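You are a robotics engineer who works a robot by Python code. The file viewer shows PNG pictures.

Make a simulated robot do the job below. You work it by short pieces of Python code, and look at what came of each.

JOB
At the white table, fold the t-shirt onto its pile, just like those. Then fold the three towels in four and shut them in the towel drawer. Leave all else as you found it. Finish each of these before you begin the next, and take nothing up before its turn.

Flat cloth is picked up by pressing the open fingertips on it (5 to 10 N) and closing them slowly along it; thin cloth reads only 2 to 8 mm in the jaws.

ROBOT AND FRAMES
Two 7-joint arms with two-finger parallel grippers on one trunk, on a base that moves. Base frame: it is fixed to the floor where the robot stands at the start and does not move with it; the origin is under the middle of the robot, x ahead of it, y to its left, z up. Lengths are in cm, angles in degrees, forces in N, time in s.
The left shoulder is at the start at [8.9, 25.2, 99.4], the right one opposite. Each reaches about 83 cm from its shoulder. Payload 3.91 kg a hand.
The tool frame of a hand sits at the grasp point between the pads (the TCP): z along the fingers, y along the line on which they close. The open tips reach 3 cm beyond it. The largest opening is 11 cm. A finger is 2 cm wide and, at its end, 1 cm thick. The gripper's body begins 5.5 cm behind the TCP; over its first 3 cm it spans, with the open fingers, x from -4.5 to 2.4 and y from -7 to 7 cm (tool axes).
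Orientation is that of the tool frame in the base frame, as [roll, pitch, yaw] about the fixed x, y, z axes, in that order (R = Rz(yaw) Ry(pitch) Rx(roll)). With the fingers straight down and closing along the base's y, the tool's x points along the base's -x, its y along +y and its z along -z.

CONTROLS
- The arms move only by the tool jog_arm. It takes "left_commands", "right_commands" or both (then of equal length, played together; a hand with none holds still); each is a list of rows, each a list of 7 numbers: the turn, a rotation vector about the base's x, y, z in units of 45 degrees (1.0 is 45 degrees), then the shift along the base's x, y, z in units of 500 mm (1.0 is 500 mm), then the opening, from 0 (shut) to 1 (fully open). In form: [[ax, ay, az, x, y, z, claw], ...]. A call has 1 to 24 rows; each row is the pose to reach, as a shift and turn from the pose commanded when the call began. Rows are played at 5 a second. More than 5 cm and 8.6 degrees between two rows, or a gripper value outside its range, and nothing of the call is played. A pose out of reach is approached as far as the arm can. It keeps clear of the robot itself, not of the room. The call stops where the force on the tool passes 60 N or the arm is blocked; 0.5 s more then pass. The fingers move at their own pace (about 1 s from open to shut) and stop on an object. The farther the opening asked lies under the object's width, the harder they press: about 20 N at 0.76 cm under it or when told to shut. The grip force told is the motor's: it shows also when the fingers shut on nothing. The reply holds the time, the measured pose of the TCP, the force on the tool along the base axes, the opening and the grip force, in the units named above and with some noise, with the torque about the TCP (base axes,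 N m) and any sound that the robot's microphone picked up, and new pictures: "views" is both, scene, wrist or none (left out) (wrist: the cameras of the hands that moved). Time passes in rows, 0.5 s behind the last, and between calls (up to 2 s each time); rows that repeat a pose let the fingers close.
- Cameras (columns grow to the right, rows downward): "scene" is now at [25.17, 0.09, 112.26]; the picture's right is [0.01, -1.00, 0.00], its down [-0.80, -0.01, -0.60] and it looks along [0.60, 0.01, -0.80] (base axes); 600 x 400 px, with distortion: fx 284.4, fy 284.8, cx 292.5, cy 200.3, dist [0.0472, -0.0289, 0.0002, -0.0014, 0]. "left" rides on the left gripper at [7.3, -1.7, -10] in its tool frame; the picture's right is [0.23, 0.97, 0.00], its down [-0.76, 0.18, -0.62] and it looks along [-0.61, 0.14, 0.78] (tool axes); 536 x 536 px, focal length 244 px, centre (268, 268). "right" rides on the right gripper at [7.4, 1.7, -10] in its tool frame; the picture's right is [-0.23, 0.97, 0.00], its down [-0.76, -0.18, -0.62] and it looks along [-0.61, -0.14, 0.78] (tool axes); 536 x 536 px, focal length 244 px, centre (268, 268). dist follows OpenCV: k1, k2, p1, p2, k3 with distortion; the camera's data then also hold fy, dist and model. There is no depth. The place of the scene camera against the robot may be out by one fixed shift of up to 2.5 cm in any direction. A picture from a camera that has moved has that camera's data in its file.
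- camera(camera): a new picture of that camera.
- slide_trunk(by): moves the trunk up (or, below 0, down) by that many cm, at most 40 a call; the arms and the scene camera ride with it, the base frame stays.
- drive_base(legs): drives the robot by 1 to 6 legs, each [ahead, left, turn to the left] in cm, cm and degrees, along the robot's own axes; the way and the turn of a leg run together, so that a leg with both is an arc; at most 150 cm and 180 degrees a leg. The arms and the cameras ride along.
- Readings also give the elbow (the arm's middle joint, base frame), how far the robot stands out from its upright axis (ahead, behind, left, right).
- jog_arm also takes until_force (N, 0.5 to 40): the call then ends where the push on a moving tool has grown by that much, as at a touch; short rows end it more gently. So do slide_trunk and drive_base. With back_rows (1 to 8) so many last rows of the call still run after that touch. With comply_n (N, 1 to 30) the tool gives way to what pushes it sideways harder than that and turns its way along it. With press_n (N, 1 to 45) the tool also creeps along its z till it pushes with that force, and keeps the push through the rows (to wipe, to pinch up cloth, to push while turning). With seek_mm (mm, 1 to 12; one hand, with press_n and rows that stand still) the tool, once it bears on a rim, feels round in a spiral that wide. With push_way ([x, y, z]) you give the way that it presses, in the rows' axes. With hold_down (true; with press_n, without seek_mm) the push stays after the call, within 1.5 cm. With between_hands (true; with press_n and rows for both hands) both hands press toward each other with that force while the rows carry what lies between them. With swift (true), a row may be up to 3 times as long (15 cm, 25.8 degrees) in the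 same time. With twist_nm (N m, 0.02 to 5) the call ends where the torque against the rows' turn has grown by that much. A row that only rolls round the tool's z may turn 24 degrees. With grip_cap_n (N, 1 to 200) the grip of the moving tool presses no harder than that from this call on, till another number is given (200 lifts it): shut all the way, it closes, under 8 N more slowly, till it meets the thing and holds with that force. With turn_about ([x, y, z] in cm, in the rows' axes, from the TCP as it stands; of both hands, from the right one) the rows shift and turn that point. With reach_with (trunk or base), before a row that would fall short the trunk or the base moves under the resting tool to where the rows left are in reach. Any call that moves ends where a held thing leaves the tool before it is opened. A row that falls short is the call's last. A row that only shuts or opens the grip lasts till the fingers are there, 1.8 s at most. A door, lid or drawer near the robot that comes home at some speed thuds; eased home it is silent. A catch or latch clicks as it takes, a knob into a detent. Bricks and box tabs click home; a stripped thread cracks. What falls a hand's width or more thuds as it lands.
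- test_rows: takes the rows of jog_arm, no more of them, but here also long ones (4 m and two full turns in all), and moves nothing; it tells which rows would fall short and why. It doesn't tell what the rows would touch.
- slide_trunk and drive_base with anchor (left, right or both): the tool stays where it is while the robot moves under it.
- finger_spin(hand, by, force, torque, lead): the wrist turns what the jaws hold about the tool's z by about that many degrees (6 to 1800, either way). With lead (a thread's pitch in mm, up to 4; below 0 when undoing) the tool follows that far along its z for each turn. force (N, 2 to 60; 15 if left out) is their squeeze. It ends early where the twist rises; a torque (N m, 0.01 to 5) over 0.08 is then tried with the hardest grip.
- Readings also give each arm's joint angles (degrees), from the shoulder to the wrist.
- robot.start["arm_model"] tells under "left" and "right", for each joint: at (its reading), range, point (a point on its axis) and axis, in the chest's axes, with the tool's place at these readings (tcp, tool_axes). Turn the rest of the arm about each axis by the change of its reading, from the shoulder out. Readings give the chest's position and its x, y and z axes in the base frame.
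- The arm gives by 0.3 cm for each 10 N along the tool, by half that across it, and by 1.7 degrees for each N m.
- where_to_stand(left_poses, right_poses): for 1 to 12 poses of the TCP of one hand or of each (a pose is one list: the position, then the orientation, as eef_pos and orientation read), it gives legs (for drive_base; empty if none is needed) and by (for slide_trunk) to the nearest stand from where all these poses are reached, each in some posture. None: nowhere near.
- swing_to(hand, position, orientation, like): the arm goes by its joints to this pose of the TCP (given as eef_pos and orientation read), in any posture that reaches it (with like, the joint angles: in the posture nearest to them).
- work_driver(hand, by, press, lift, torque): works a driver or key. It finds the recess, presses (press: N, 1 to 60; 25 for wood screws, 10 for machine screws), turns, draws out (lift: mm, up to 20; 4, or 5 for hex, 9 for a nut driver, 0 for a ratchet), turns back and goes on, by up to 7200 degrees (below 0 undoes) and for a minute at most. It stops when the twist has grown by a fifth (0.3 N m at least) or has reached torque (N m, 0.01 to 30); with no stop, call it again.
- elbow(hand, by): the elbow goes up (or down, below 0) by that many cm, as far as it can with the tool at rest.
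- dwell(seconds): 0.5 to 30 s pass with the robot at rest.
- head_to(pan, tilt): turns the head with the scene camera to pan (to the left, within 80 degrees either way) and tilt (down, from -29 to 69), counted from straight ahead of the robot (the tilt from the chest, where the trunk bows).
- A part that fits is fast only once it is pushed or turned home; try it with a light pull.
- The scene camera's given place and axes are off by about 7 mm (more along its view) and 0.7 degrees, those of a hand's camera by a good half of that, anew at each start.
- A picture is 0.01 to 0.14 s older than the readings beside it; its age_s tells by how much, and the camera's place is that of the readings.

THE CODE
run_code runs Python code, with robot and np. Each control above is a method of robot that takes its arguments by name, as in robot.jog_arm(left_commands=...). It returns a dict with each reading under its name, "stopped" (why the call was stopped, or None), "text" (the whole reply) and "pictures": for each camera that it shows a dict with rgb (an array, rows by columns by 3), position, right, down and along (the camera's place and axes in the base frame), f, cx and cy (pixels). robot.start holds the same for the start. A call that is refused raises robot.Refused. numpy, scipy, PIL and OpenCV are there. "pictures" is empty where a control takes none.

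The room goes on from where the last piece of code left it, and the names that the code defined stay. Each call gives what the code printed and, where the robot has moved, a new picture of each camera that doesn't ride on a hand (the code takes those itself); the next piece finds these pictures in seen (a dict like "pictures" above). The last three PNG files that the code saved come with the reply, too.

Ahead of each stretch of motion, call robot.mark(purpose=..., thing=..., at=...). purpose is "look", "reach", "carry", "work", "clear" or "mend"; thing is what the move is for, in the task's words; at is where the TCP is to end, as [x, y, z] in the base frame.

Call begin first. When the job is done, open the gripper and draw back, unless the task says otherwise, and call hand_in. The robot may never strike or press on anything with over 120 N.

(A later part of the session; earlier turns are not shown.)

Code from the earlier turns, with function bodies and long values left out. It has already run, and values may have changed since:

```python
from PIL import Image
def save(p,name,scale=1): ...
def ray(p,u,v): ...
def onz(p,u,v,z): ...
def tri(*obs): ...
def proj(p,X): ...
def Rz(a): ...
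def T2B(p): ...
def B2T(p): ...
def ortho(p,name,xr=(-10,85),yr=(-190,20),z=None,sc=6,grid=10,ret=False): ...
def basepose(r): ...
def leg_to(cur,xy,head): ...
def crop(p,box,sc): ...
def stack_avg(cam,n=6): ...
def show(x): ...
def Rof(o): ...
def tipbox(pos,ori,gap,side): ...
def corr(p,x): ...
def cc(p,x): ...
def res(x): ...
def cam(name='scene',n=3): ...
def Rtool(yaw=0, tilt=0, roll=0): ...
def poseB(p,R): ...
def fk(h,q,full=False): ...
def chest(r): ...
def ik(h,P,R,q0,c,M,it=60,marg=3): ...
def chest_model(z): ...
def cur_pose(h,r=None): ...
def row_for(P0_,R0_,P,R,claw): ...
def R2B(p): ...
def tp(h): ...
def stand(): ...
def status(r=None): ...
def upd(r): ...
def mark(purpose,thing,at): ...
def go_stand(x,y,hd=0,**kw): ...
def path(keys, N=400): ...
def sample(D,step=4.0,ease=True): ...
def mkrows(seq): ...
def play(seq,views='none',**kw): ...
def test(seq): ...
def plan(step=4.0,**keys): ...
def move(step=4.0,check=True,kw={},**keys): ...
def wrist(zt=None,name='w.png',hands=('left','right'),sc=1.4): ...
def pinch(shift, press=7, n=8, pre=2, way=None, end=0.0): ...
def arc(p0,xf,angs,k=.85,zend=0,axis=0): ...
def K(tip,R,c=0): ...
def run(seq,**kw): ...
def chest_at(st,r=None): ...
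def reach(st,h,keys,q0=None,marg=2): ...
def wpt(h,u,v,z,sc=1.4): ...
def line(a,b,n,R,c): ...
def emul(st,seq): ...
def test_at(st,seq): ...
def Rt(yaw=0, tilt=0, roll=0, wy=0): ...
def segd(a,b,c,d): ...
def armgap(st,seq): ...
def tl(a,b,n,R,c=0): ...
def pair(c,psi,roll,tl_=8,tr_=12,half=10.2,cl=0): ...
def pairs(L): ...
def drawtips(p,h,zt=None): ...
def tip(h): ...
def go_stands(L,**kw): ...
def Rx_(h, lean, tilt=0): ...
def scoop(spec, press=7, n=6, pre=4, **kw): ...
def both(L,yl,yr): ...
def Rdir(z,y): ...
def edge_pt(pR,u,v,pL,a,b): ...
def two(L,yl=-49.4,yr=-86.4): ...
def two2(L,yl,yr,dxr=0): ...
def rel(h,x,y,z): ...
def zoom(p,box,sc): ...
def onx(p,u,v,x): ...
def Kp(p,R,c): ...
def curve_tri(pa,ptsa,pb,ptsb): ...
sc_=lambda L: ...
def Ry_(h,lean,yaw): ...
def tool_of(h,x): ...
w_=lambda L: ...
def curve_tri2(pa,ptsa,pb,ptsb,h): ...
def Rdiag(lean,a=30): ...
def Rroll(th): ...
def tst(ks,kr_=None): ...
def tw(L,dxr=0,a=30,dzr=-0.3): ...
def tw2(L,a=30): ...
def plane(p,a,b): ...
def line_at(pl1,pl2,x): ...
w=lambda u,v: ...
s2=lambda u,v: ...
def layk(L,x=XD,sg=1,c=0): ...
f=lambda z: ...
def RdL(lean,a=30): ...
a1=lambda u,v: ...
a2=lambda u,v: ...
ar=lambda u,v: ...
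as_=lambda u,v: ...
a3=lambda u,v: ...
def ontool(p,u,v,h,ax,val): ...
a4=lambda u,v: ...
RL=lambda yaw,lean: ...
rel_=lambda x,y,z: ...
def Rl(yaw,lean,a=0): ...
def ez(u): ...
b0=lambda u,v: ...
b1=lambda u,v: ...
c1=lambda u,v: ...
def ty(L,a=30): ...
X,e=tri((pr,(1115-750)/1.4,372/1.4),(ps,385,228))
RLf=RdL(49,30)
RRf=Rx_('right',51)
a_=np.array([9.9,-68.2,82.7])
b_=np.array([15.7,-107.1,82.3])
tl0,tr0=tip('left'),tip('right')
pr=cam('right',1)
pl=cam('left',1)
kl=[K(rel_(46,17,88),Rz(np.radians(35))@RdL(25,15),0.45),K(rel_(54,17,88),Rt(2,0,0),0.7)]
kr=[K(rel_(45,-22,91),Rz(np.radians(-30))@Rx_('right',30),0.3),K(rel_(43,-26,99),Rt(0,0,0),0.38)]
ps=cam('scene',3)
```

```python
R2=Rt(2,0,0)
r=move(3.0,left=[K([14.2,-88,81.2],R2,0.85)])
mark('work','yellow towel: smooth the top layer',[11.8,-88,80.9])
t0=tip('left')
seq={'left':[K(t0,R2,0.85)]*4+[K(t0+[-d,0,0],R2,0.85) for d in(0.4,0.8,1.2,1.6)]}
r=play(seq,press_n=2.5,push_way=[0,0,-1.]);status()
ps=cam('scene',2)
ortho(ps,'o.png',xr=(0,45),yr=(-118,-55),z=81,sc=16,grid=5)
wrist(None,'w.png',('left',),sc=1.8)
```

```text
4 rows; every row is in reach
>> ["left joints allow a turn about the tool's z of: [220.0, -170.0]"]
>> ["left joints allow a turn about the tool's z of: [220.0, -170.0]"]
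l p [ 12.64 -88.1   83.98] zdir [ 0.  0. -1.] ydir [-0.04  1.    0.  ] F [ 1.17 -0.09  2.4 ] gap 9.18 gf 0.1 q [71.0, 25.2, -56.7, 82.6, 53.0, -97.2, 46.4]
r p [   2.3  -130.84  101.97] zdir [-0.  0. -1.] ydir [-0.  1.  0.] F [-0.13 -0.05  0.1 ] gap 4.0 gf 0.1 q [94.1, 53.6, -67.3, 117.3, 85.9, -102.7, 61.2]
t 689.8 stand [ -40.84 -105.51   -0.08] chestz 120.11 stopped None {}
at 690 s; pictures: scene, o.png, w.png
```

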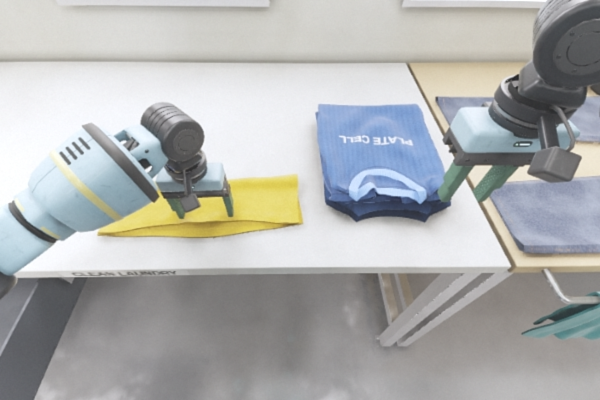

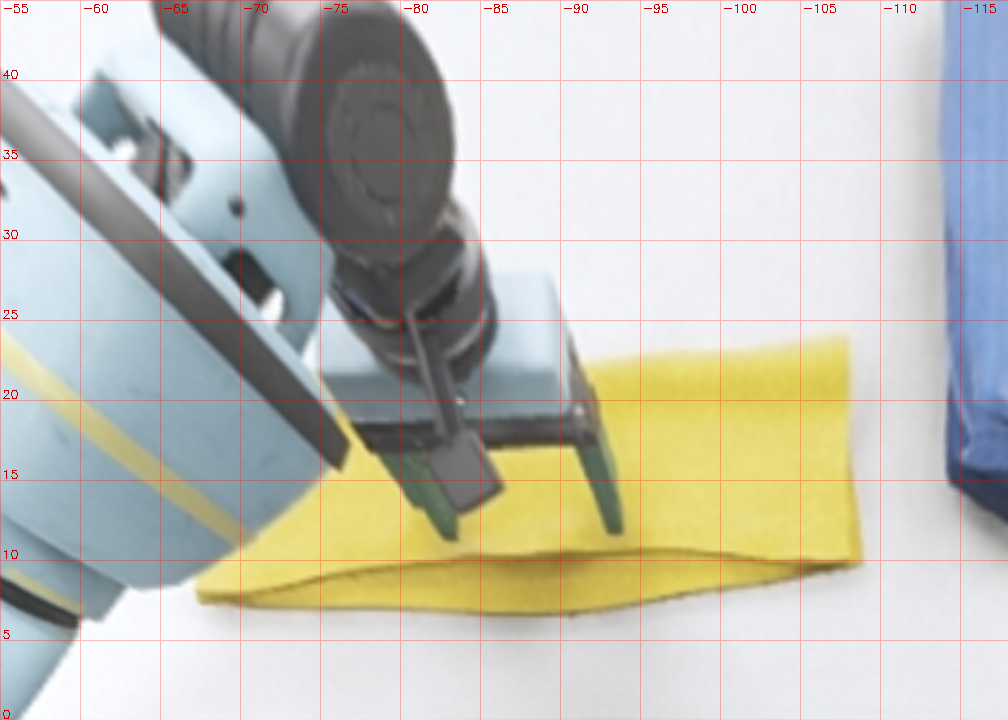

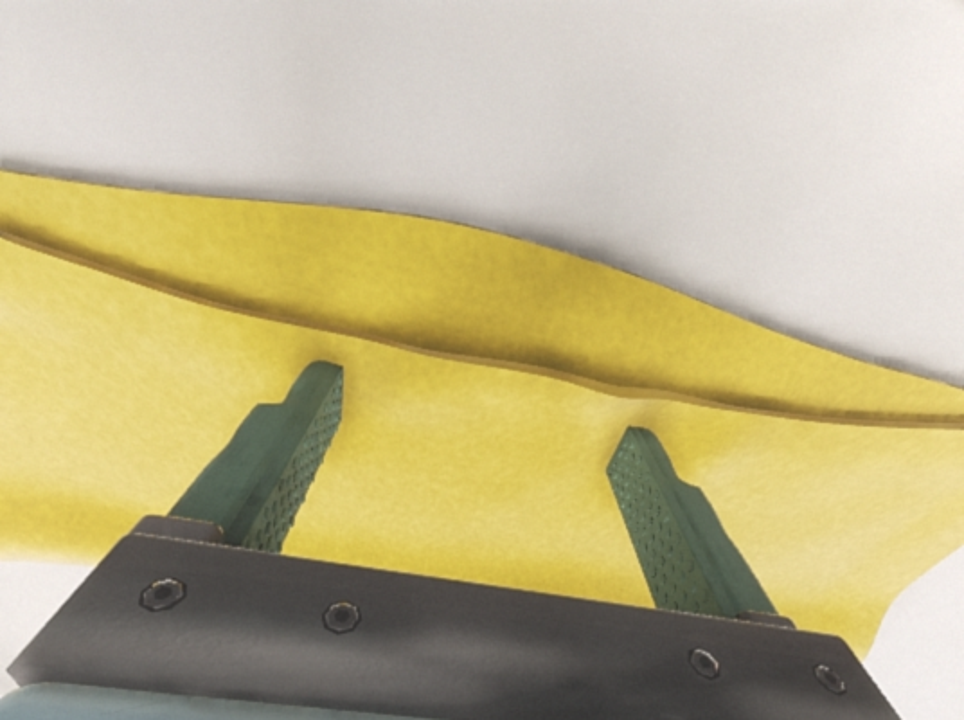

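```python
t0=tip('left');RS=Rt(3,0,6)
mark('reach','yellow towel: right end',[16.6,-106.5,80.8])
r=move(left=[K(t0+[0.2,-0.3,2.5],R2,0.8),K([15,-97,87],Rt(3,0,3),0.55),K([16.6,-106.4,85],RS,0.38)]);status()
wrist(80.4,'w.png',('left',),sc=1.8)
ps=cam('scene',2)
ortho(ps,'o.png',xr=(0,45),yr=(-118,-55),z=81,sc=16,grid=5)
```

```text
7 rows; every row is in reach
>> ["left joints allow a turn about the tool's z of: [220.0, -130.0]"]
l p [  16.61 -106.69   87.97] zdir [-0.01  0.1  -0.99] ydir [-0.06  0.99  0.1 ] F [-0.03 -0.31  0.1 ] gap 4.14 gf 0.1 q [85.5, -8.7, -61.5, 45.4, 46.5, -97.8, 49.3]
r p [   2.31 -130.83  101.99] zdir [-0.  0. -1.] ydir [-0.  1.  0.] F [-0.13 -0.05 -0.1 ] gap 4.0 gf 0.1 q [94.1, 53.6, -67.3, 117.3, 85.8, -102.7, 61.2]
t 691.5 stand [ -40.84 -105.51   -0.08] chestz 120.11 stopped None {}
at 692 s; pictures: scene, w.png, o.png
```

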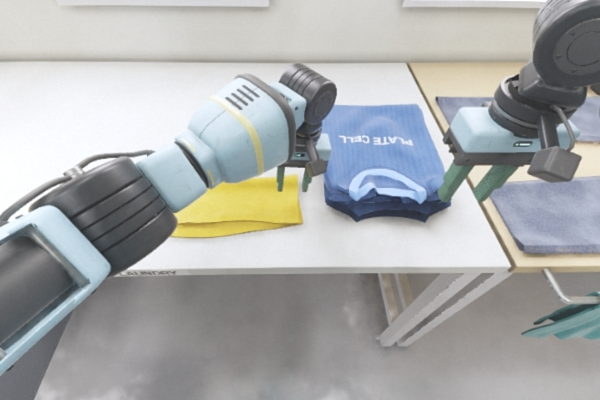

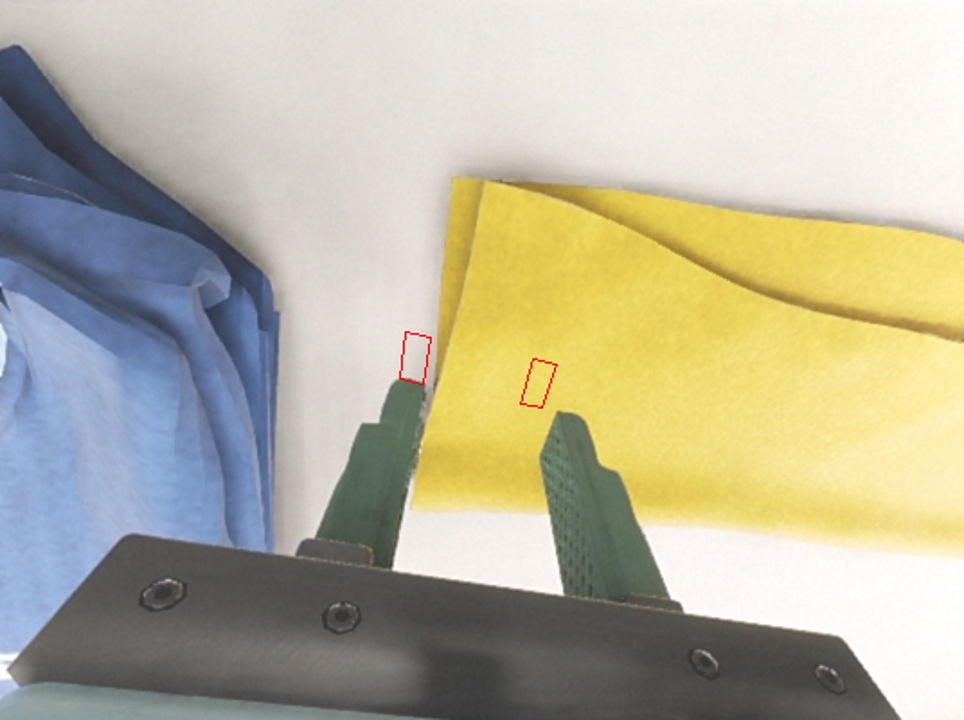

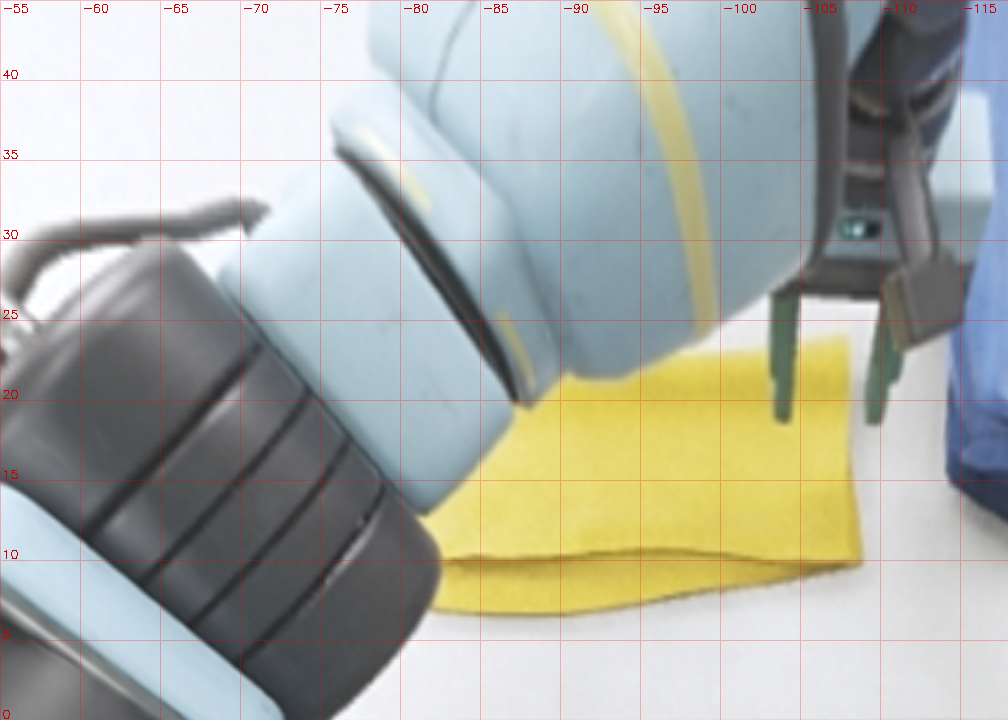

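```python
for pt in [(453,178),(485,182),(438,360),(412,510)]: print(np.round(wpt('left',*pt,80.8,sc=1.8),2))
t0=tip('left')
r=move(3.0,left=[K([t0[0],t0[1],81.1],RS,0.38)])
r=scoop({'left':([-0.08,1.5,0],None)},press=7);status()
wrist(None,'w.png',('left',),sc=1.8)
```

```text
[  10.47 -108.93   80.8 ]
[  10.3  -107.93   80.8 ]
[  16.42 -108.1    80.8 ]
[  24.59 -107.65   80.8 ]
2 rows; every row is in reach
>> ["left joints allow a turn about the tool's z of: [220.0, -130.0]"]
>> ["left joints allow a turn about the tool's z of: [220.0, -130.0]"]
l p [  16.5  -105.43   83.62] zdir [ 0.    0.1  -0.99] ydir [-0.05  0.99  0.1 ] F [ 1.18 -1.52  6.8 ] gap 1.12 gf 19.4 q [81.7, -7.6, -62.4, 44.2, 44.1, -93.0, 47.5]
r p [   2.27 -130.86  102.  ] zdir [-0.  0. -1.] ydir [-0.  1.  0.] F [-0.04 -0.09  0.  ] gap 4.0 gf 0.1 q [94.1, 53.6, -67.3, 117.3, 85.9, -102.7, 61.2]
t 694.9 stand [ -40.84 -105.51   -0.08] chestz 120.11 stopped None {}
at 695 s; pictures: scene, w.png
```

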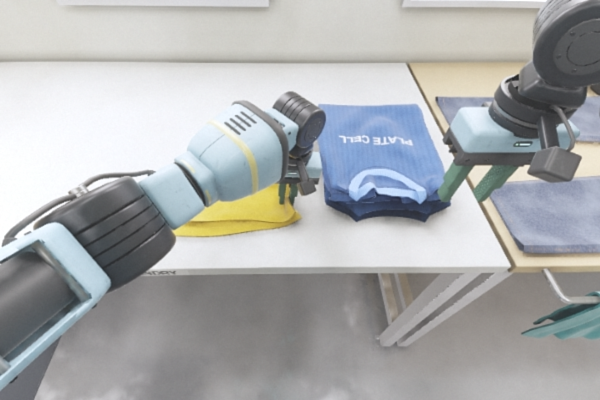

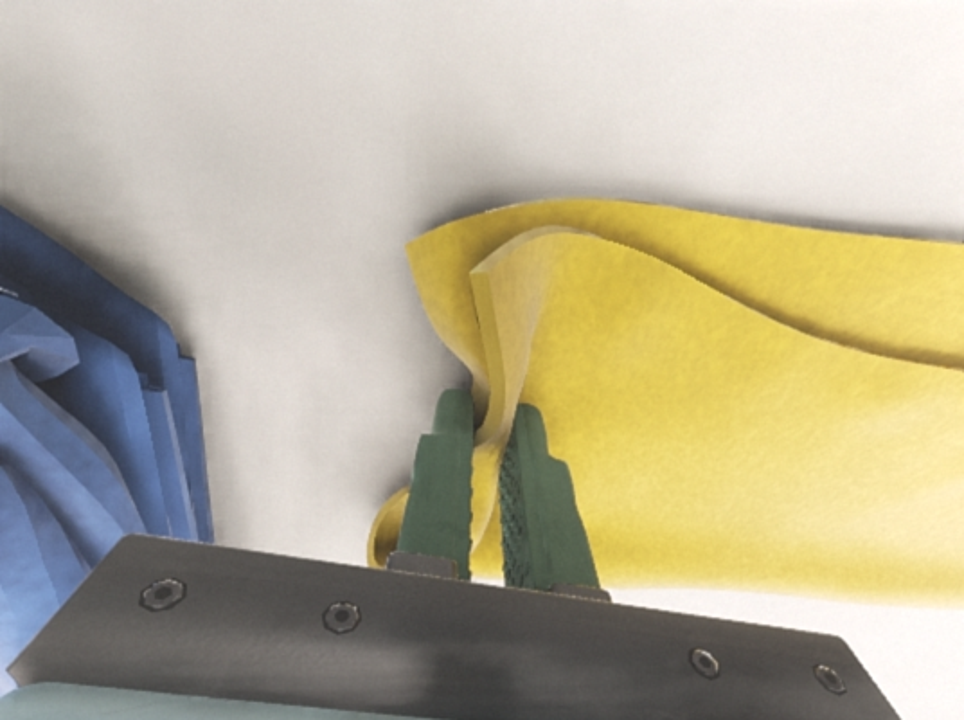

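```python
q=cam('left',6)
Image.fromarray(zoom(q,(190,100,350,330),5)).save('w.png')
ps=cam('scene',6)
Image.fromarray(zoom(ps,(240,160,330,240),11)).save('s.png')
```

```text
at 695 s; pictures: w.png, s.png
```

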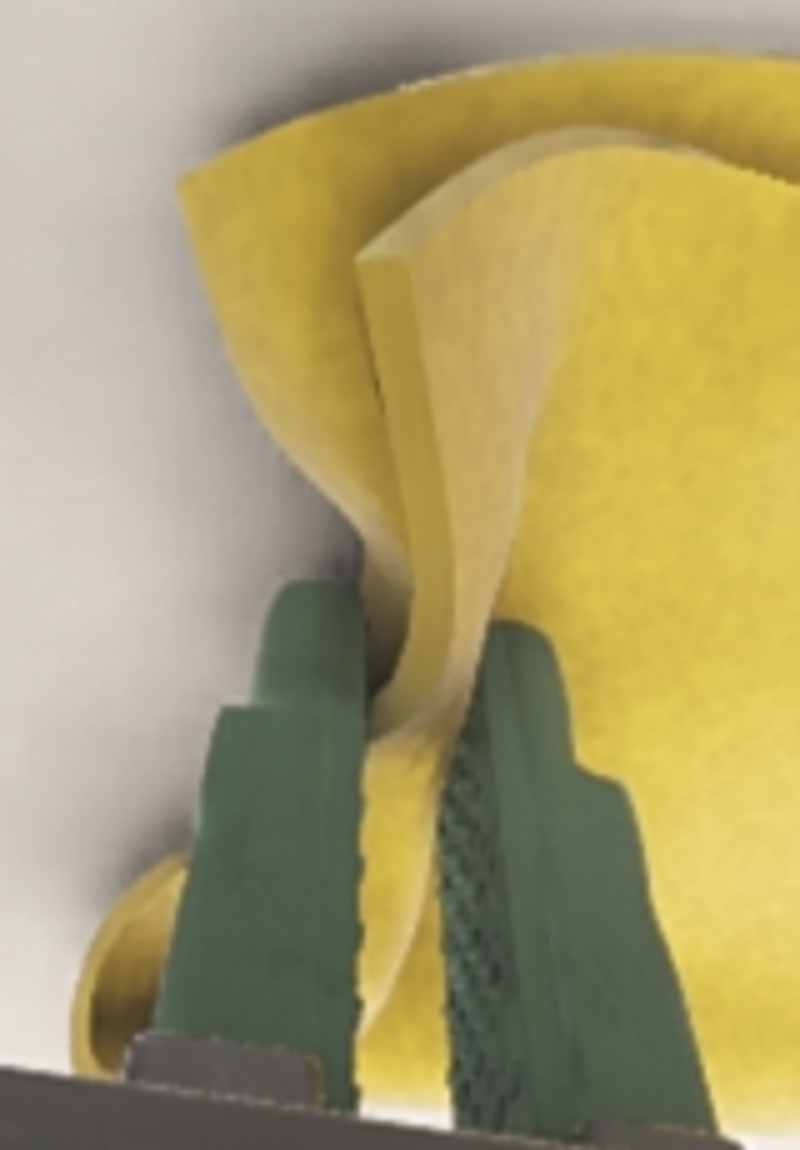

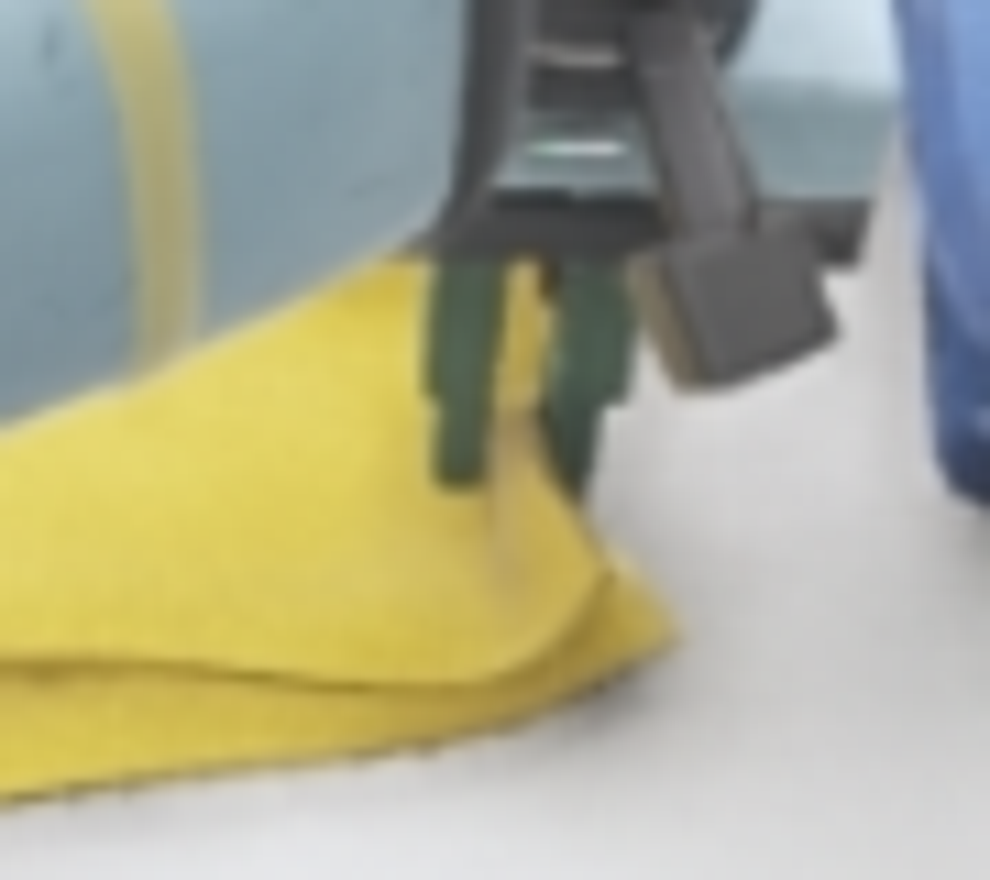

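```python
A=[(16.4,-103.3,85,3,3),(15.9,-97,89.5,-8,3),(15.2,-88,91,-25,2.5),(14.4,-78,89,-45,2),(13.9,-71.8,85.2,-56,2),(13.7,-69.4,83.5,-60,2)]
ks=[K([x,y,z],Rt(yw,0,ro),0) for x,y,z,ro,yw in A]
print(reach(stand(),'left',ks))
mark('work','yellow towel: second fold',A[-1][:3])
r=move(2.8,left=ks);status()
ps=cam('scene',3)
ortho(ps,'o.png',xr=(0,35),yr=(-105,-55),z=81.5,sc=20,grid=5)
wrist(None,'w.png',('left',),sc=1.8)
```

```text
[(array([ 82.,  -1., -59.,  57.,  47., -99.,  50.]), 0.0), (array([  78.,   13.,  -50.,   76.,   55., -102.,   49.]), 0.0), (array([ 70.,  28., -36.,  84.,  70., -97.,  38.]), 0.0), (array([ 60.,  37., -23.,  73.,  88., -92.,  15.]), 0.0), (array([ 60.,  37., -19.,  51.,  96., -96.,  -6.]), 0.0), (array([ 65.,  36., -19.,  36.,  97., -99., -16.]), 0.0)]
18 rows; every row is in reach
>> ["left joints allow a turn about the tool's z of: [150.0, -190.0]"]
l p [ 13.61 -66.58  84.65] zdir [ 0.02 -0.86 -0.5 ] ydir [-0.02  0.5  -0.86] F [-0.95 -0.89  1.6 ] gap 0.86 gf 20.6 q [66.1, 34.5, -17.5, 33.2, 93.4, -100.7, -17.9]
r p [   2.3  -130.84  101.99] zdir [-0.  0. -1.] ydir [-0.  1.  0.] F [-0.13 -0.05  0.  ] gap 4.0 gf 0.1 q [94.2, 53.6, -67.2, 117.4, 85.9, -102.8, 61.2]
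t 699.0 stand [ -40.84 -105.51   -0.08] chestz 120.06 stopped None {}
at 699 s; pictures: scene, o.png, w.png
```

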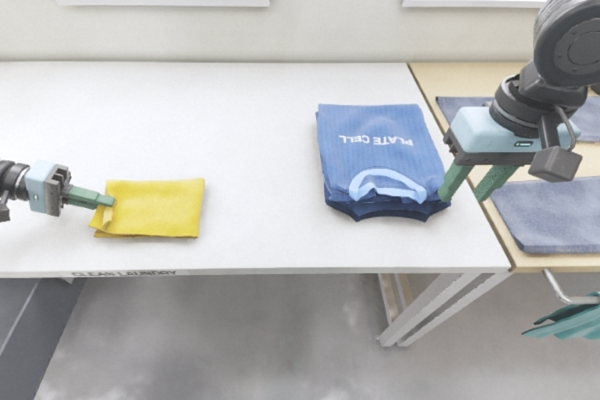

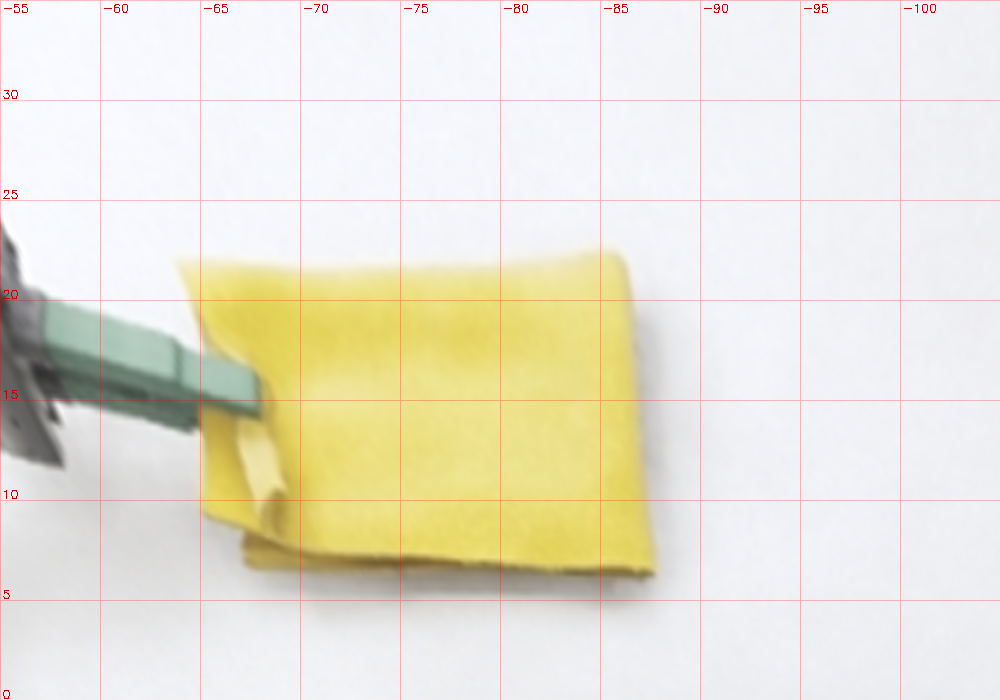

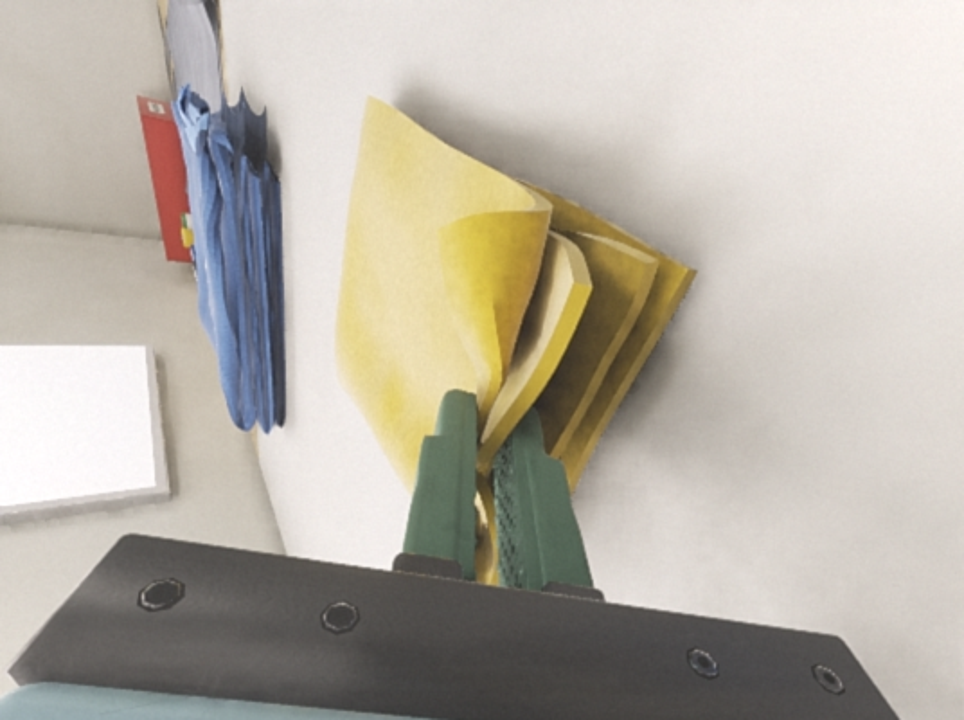

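```python
t0=tip('left');RF=Rt(2,0,-60);print(t0)
r=run({'left':[K(t0+[0,0,0.5],RF,0.2),K(t0+[0,0.1,0.8],RF,0.32)]});status()
ps=cam('scene',3)
ortho(ps,'o.png',xr=(0,35),yr=(-105,-55),z=81.5,sc=20,grid=5)
wrist(None,'w.png',('left',),sc=1.8)
```

```text
[ 13.67 -69.17  83.14]
2 rows; every row is in reach
>> ["left joints allow a turn about the tool's z of: [150.0, -190.0]"]
l p [ 13.59 -66.5   85.4 ] zdir [ 0.03 -0.87 -0.5 ] ydir [-0.02  0.5  -0.87] F [-0.88 -0.26  1.7 ] gap 3.53 gf 0.0 q [64.7, 35.3, -16.3, 36.4, 94.4, -100.7, -16.0]
r p [   2.32 -130.83  101.98] zdir [-0.  0. -1.] ydir [-0.  1.  0.] F [-0.13 -0.05 -0.1 ] gap 4.0 gf 0.1 q [94.2, 53.6, -67.2, 117.4, 85.9, -102.8, 61.2]
t 699.7 stand [ -40.84 -105.51   -0.08] chestz 120.06 stopped None {}
at 700 s; pictures: scene, o.png, w.png
```

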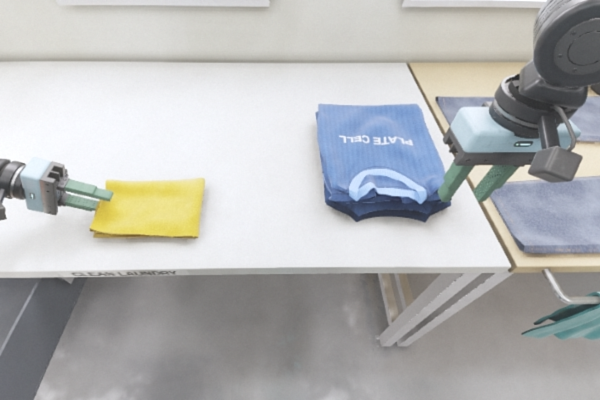

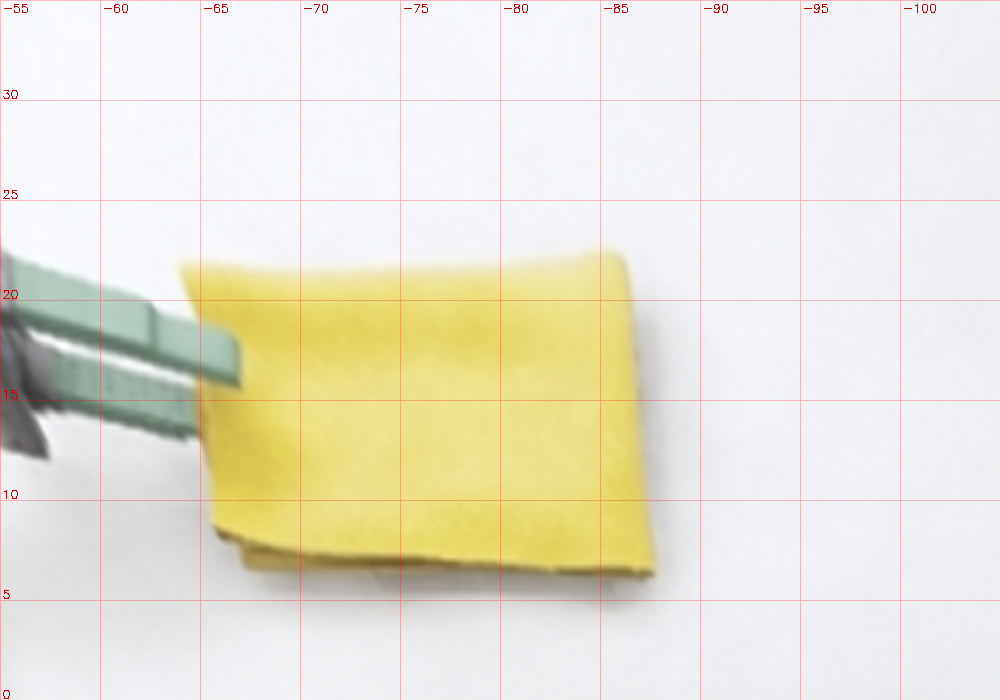

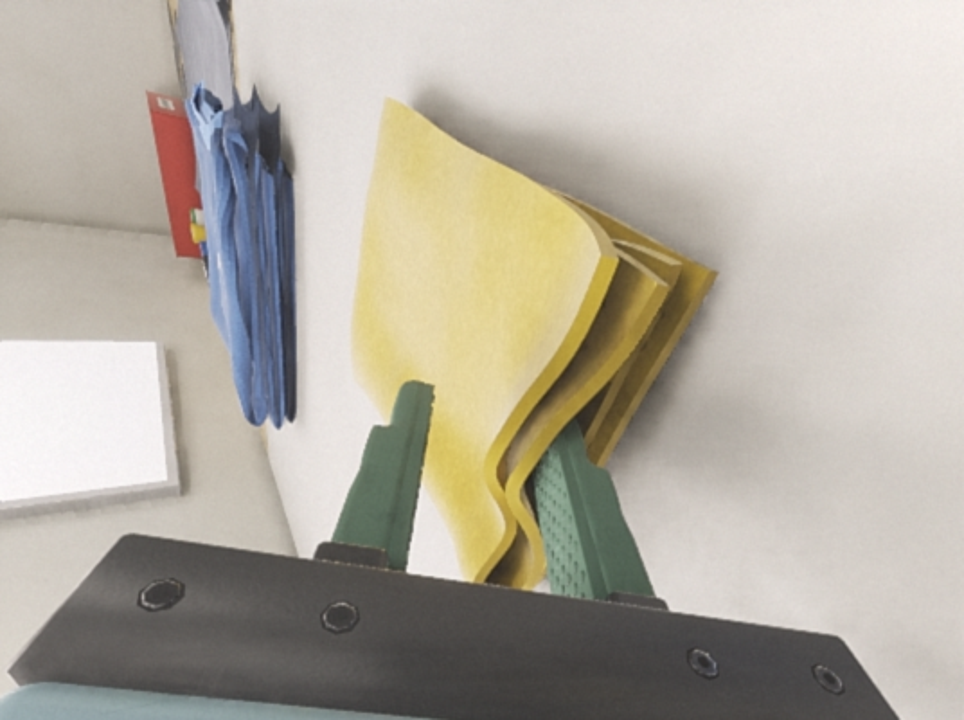

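```python
mark('clear','yellow towel',[13.6,-49.6,84])
s=stand()
go_stand(s[0]-0.3,-86.0,s[2]);status()
ps=cam('scene',3)
ortho(ps,'o.png',xr=(0,35),yr=(-105,-55),z=81.8,sc=20,grid=5)
wrist(None,'w.png',('left',),sc=1.8)
```

```text
l p [ 13.3  -46.92  85.4 ] zdir [ 0.03 -0.87 -0.5 ] ydir [-0.02  0.5  -0.87] F [-1.17 -0.9   1.6 ] gap 3.53 gf 0.1 q [64.7, 35.3, -16.4, 36.3, 94.3, -100.7, -16.1]
r p [   1.93 -111.26  101.99] zdir [-0.  0. -1.] ydir [-0.  1.  0.] F [-0.13 -0.05  0.  ] gap 4.0 gf 0.0 q [94.2, 53.6, -67.2, 117.4, 85.9, -102.8, 61.2]
t 702.7 stand [-41.28 -85.66  -0.08] chestz 120.07 stopped None {}
at 703 s; pictures: scene, o.png, w.png
```

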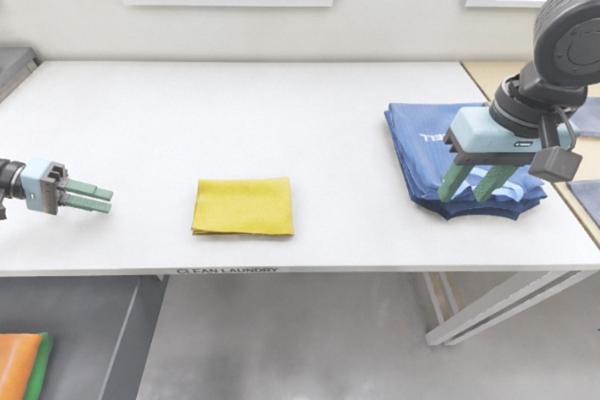

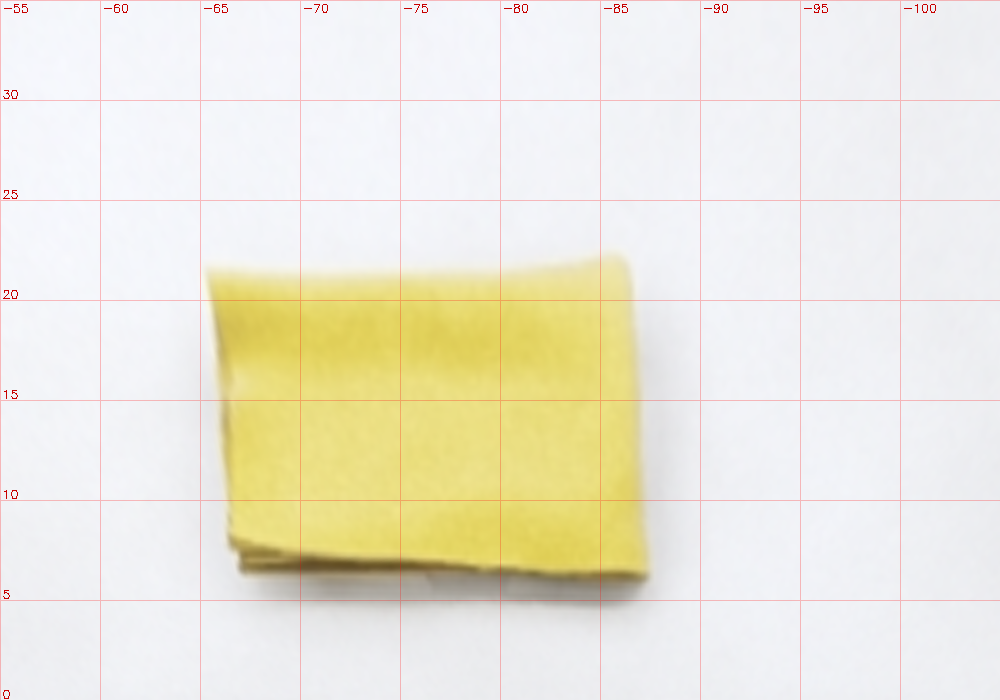

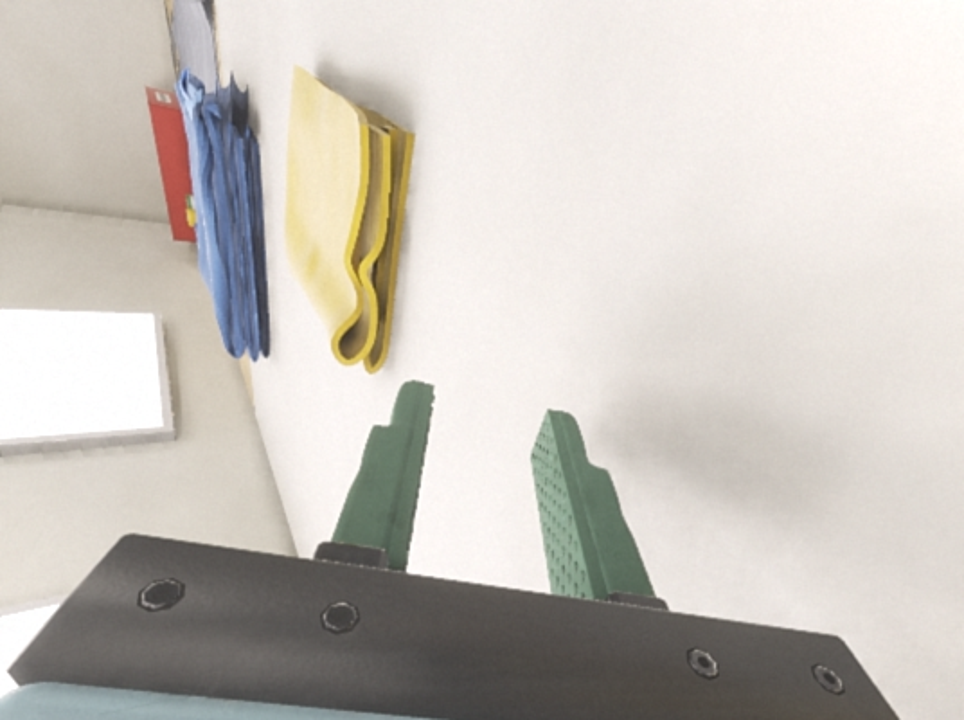

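```python
s=stand();RC=Rt(3,0,11)
mark('reach','yellow towel: its crease',[13.6,-85,81.5])
kl=[K(rel_(52,35,92),Rt(0,0,-35),0.33),K(rel_(47,29,99),Rt(0,0,0),0.33)]
kr=[K([9,-95,94],Rt(2,0,5),0.43),K([13.6,-85.0,87],RC,0.46)]
r=move(left=kl,right=kr);status()
wrist(79.9,'w.png',('right',),sc=1.8)
```

```text
11 rows; every row is in reach
>> ["left joints allow a turn about the tool's z of: [220.0, -120.0]", "right joints allow a turn about the tool's z of: [120.0, -220.0]"]
l p [  5.72 -56.61 102.03] zdir [ 0.  0. -1.] ydir [-0.  1.  0.] F [ 0.01 -0.22  0.4 ] gap 3.53 gf 0.1 q [84.5, 51.1, -53.0, 108.5, 79.0, -110.1, 50.3]
r p [ 13.63 -85.53  89.95] zdir [-0.01  0.19 -0.98] ydir [-0.05  0.98  0.19] F [ 0.18 -0.08  0.  ] gap 5.0 gf 0.1 q [89.3, 9.2, -74.9, 70.0, 72.9, -84.2, 54.2]
t 705.5 stand [-41.28 -85.64  -0.08] chestz 120.07 stopped None {}
at 706 s; pictures: scene, w.png
```

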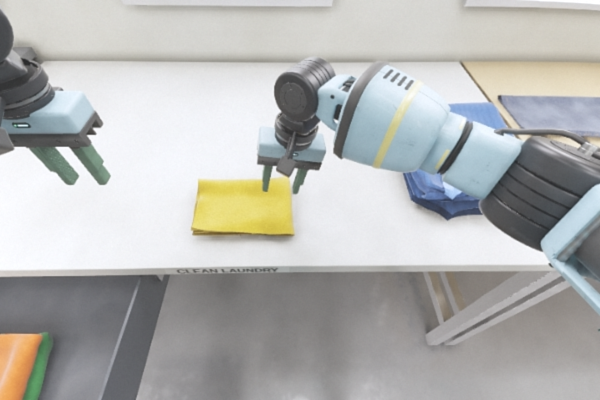

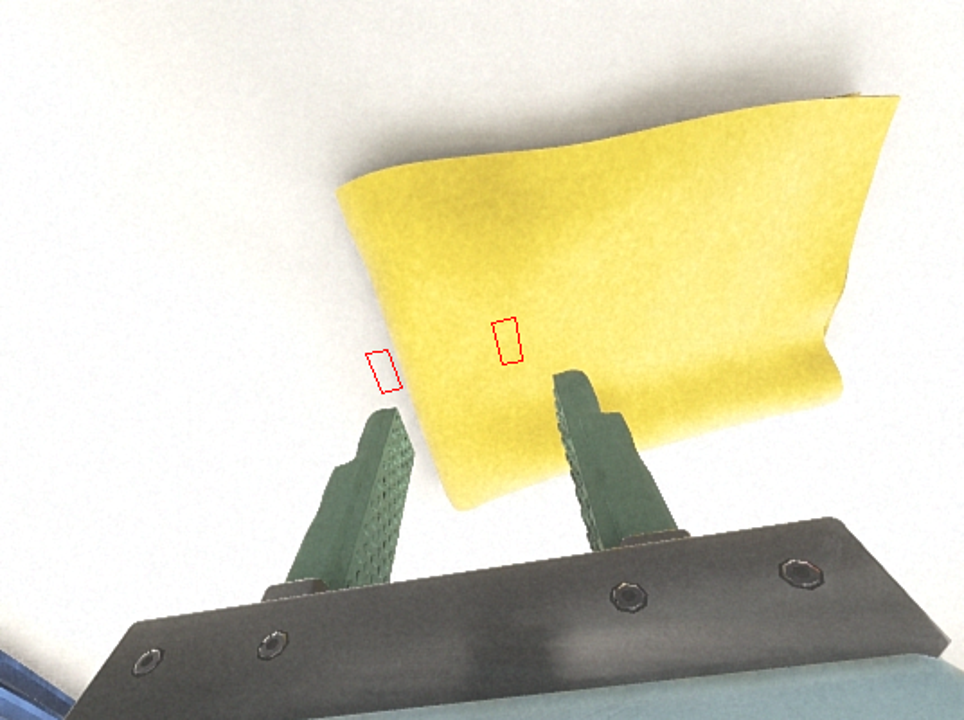

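```python
t0=tip('right')
r=move(3.0,right=[K([t0[0],t0[1],81.0],RC,0.46)])
r=scoop({'right':([-0.08,1.5,0],None)},press=7);status()
wrist(None,'w.png',('right',),sc=1.8)
```

```text
3 rows; every row is in reach
>> ["right joints allow a turn about the tool's z of: [150.0, -220.0]"]
>> ["right joints allow a turn about the tool's z of: [140.0, -220.0]"]
l p [  5.67 -56.64 102.  ] zdir [ 0.  0. -1.] ydir [-0.  1.  0.] F [ 0.1  -0.26  0.3 ] gap 3.53 gf 0.0 q [84.4, 51.1, -52.9, 108.4, 79.0, -110.1, 50.2]
r p [ 13.58 -84.1   83.78] zdir [-0.    0.2  -0.98] ydir [-0.05  0.98  0.2 ] F [ 0.64 -1.5  10.3 ] gap 1.48 gf 19.8 q [84.2, 5.4, -76.2, 62.6, 68.9, -78.1, 50.8]
t 709.2 stand [-41.28 -85.65  -0.08] chestz 120.07 stopped None {}
at 709 s; pictures: scene, w.png
```

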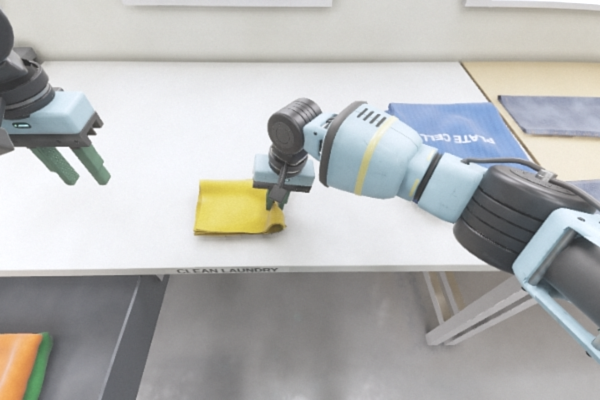

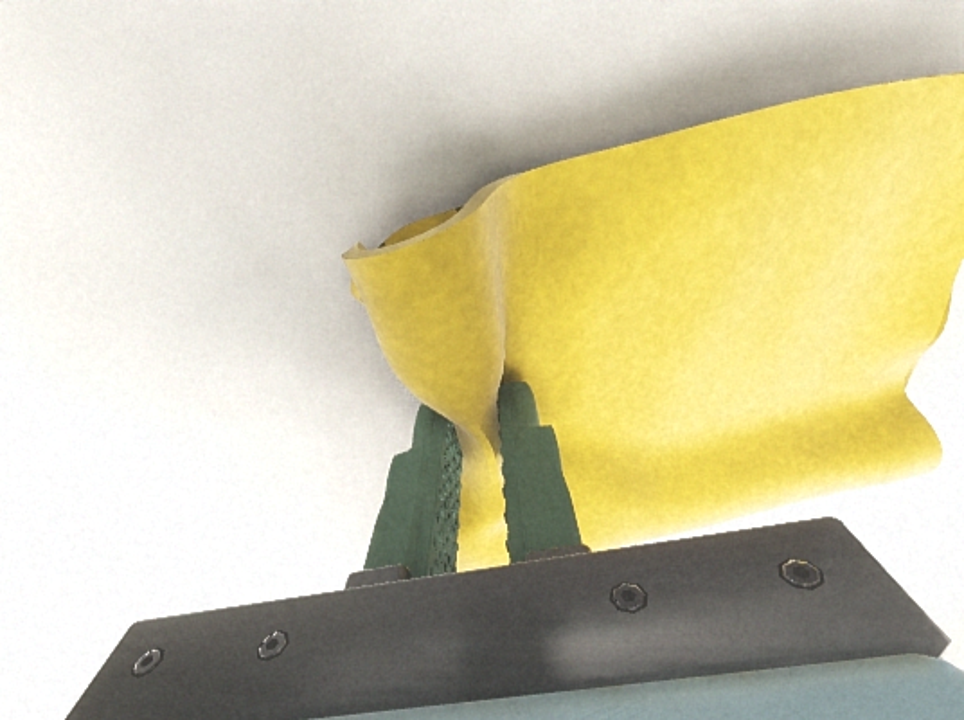

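```python
t0=tip('right')
mark('carry','yellow towel to the drawer',[-15,-30,90])
r=move(3.2,right=[K([13.4,-82.3,85.5],Rt(3,0,10),0),K([13,-78.5,93],Rt(2,0,6),0),K([11.5,-78,101],Rt(1,0,2),0),K([7,-82,105],Rt(0,0,0),0)]);status()
ps=cam('scene',1);save(ps,'s.png',2)
wrist(None,'w.png',('left','right'),sc=1.4)
```

```text
11 rows; every row is in reach
>> ["right joints allow a turn about the tool's z of: [90.0, -240.0]"]
l p [  5.74 -56.66 101.99] zdir [ 0.  0. -1.] ydir [-0.  1.  0.] F [ 0.06 -0.36  0.  ] gap 3.53 gf 0.1 q [84.3, 51.0, -53.0, 108.4, 79.0, -110.0, 50.2]
r p [  7.   -82.05 107.46] zdir [-0.01 -0.   -1.  ] ydir [-0.  1. -0.] F [-0.04 -0.09 -0.5 ] gap 1.37 gf 19.6 q [111.3, 4.2, -79.0, 80.2, 89.4, -101.4, 76.1]
t 711.9 stand [-41.28 -85.64  -0.08] chestz 120.14 stopped None {}
at 713 s; pictures: scene, s.png, w.png
```

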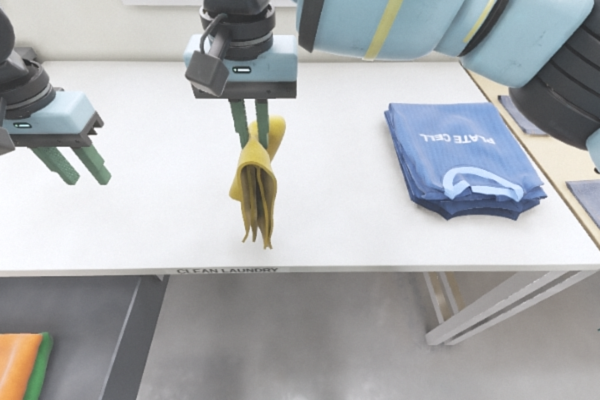

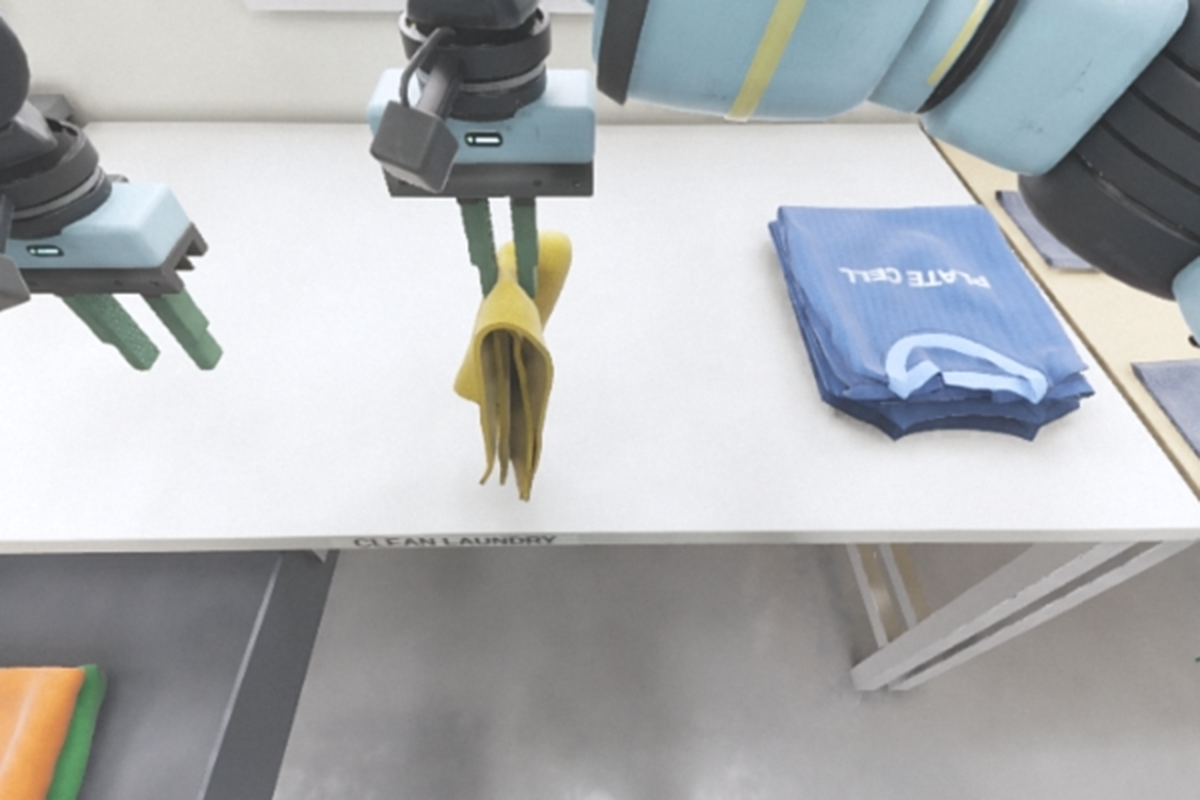

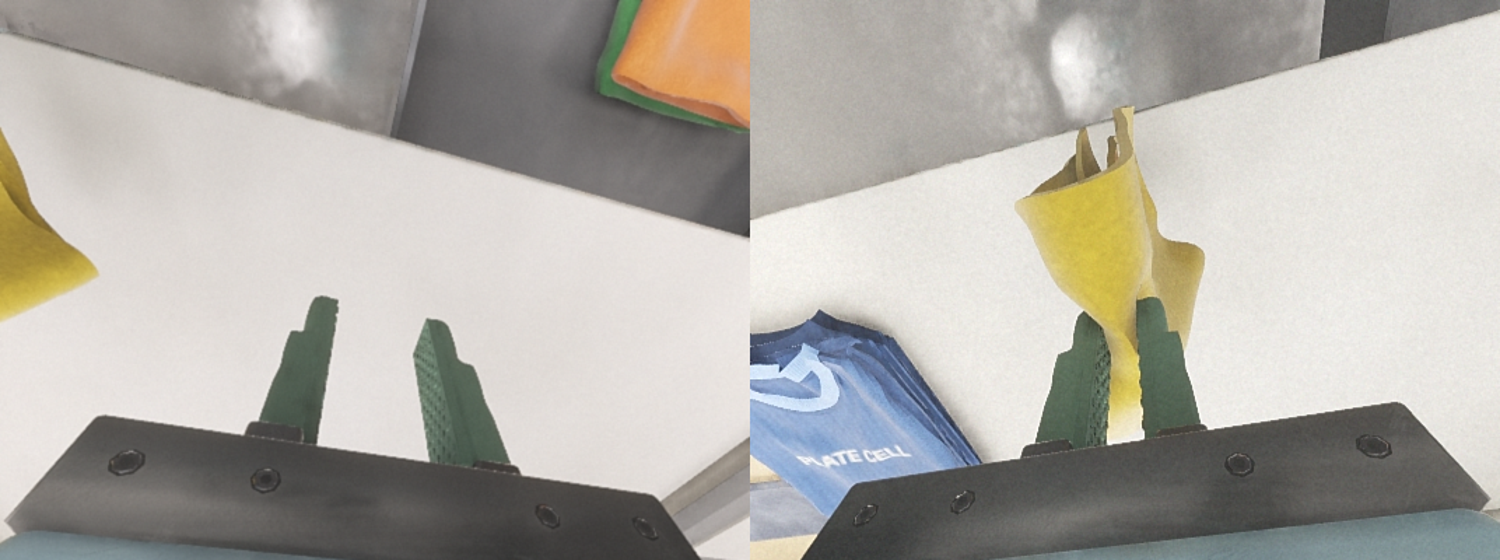

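```python
go_stands([(-58,-85,0),(-58,-21.5,0)]);status()
upd(robot.head_to(pan=0,tilt=50))
ps=cam('scene',1);save(ps,'s.png',2)
ortho(ps,'o.png',xr=(-32,0),yr=(-58,-5),z=67.3,sc=18,grid=5)
wrist(None,'w.png',('left','right'),sc=1.4)
```

```text
l p [-10.94   6.88 102.  ] zdir [ 0.  0. -1.] ydir [-0.  1.  0.] F [-0.04 -0.09 -0.4 ] gap 3.53 gf 0.0 q [84.3, 51.0, -53.0, 108.4, 79.0, -110.0, 50.2]
r p [ -9.71 -18.44 107.47] zdir [-0.01 -0.   -1.  ] ydir [ 0.  1. -0.] F [-0.22 -0.01 -0.7 ] gap 1.37 gf 19.2 q [111.3, 4.1, -78.9, 80.2, 89.3, -101.4, 76.1]
t 722.6 stand [-57.45 -22.37  -0.18] chestz 120.14 stopped None {}
at 725 s; pictures: scene, s.png, o.png, w.png
```

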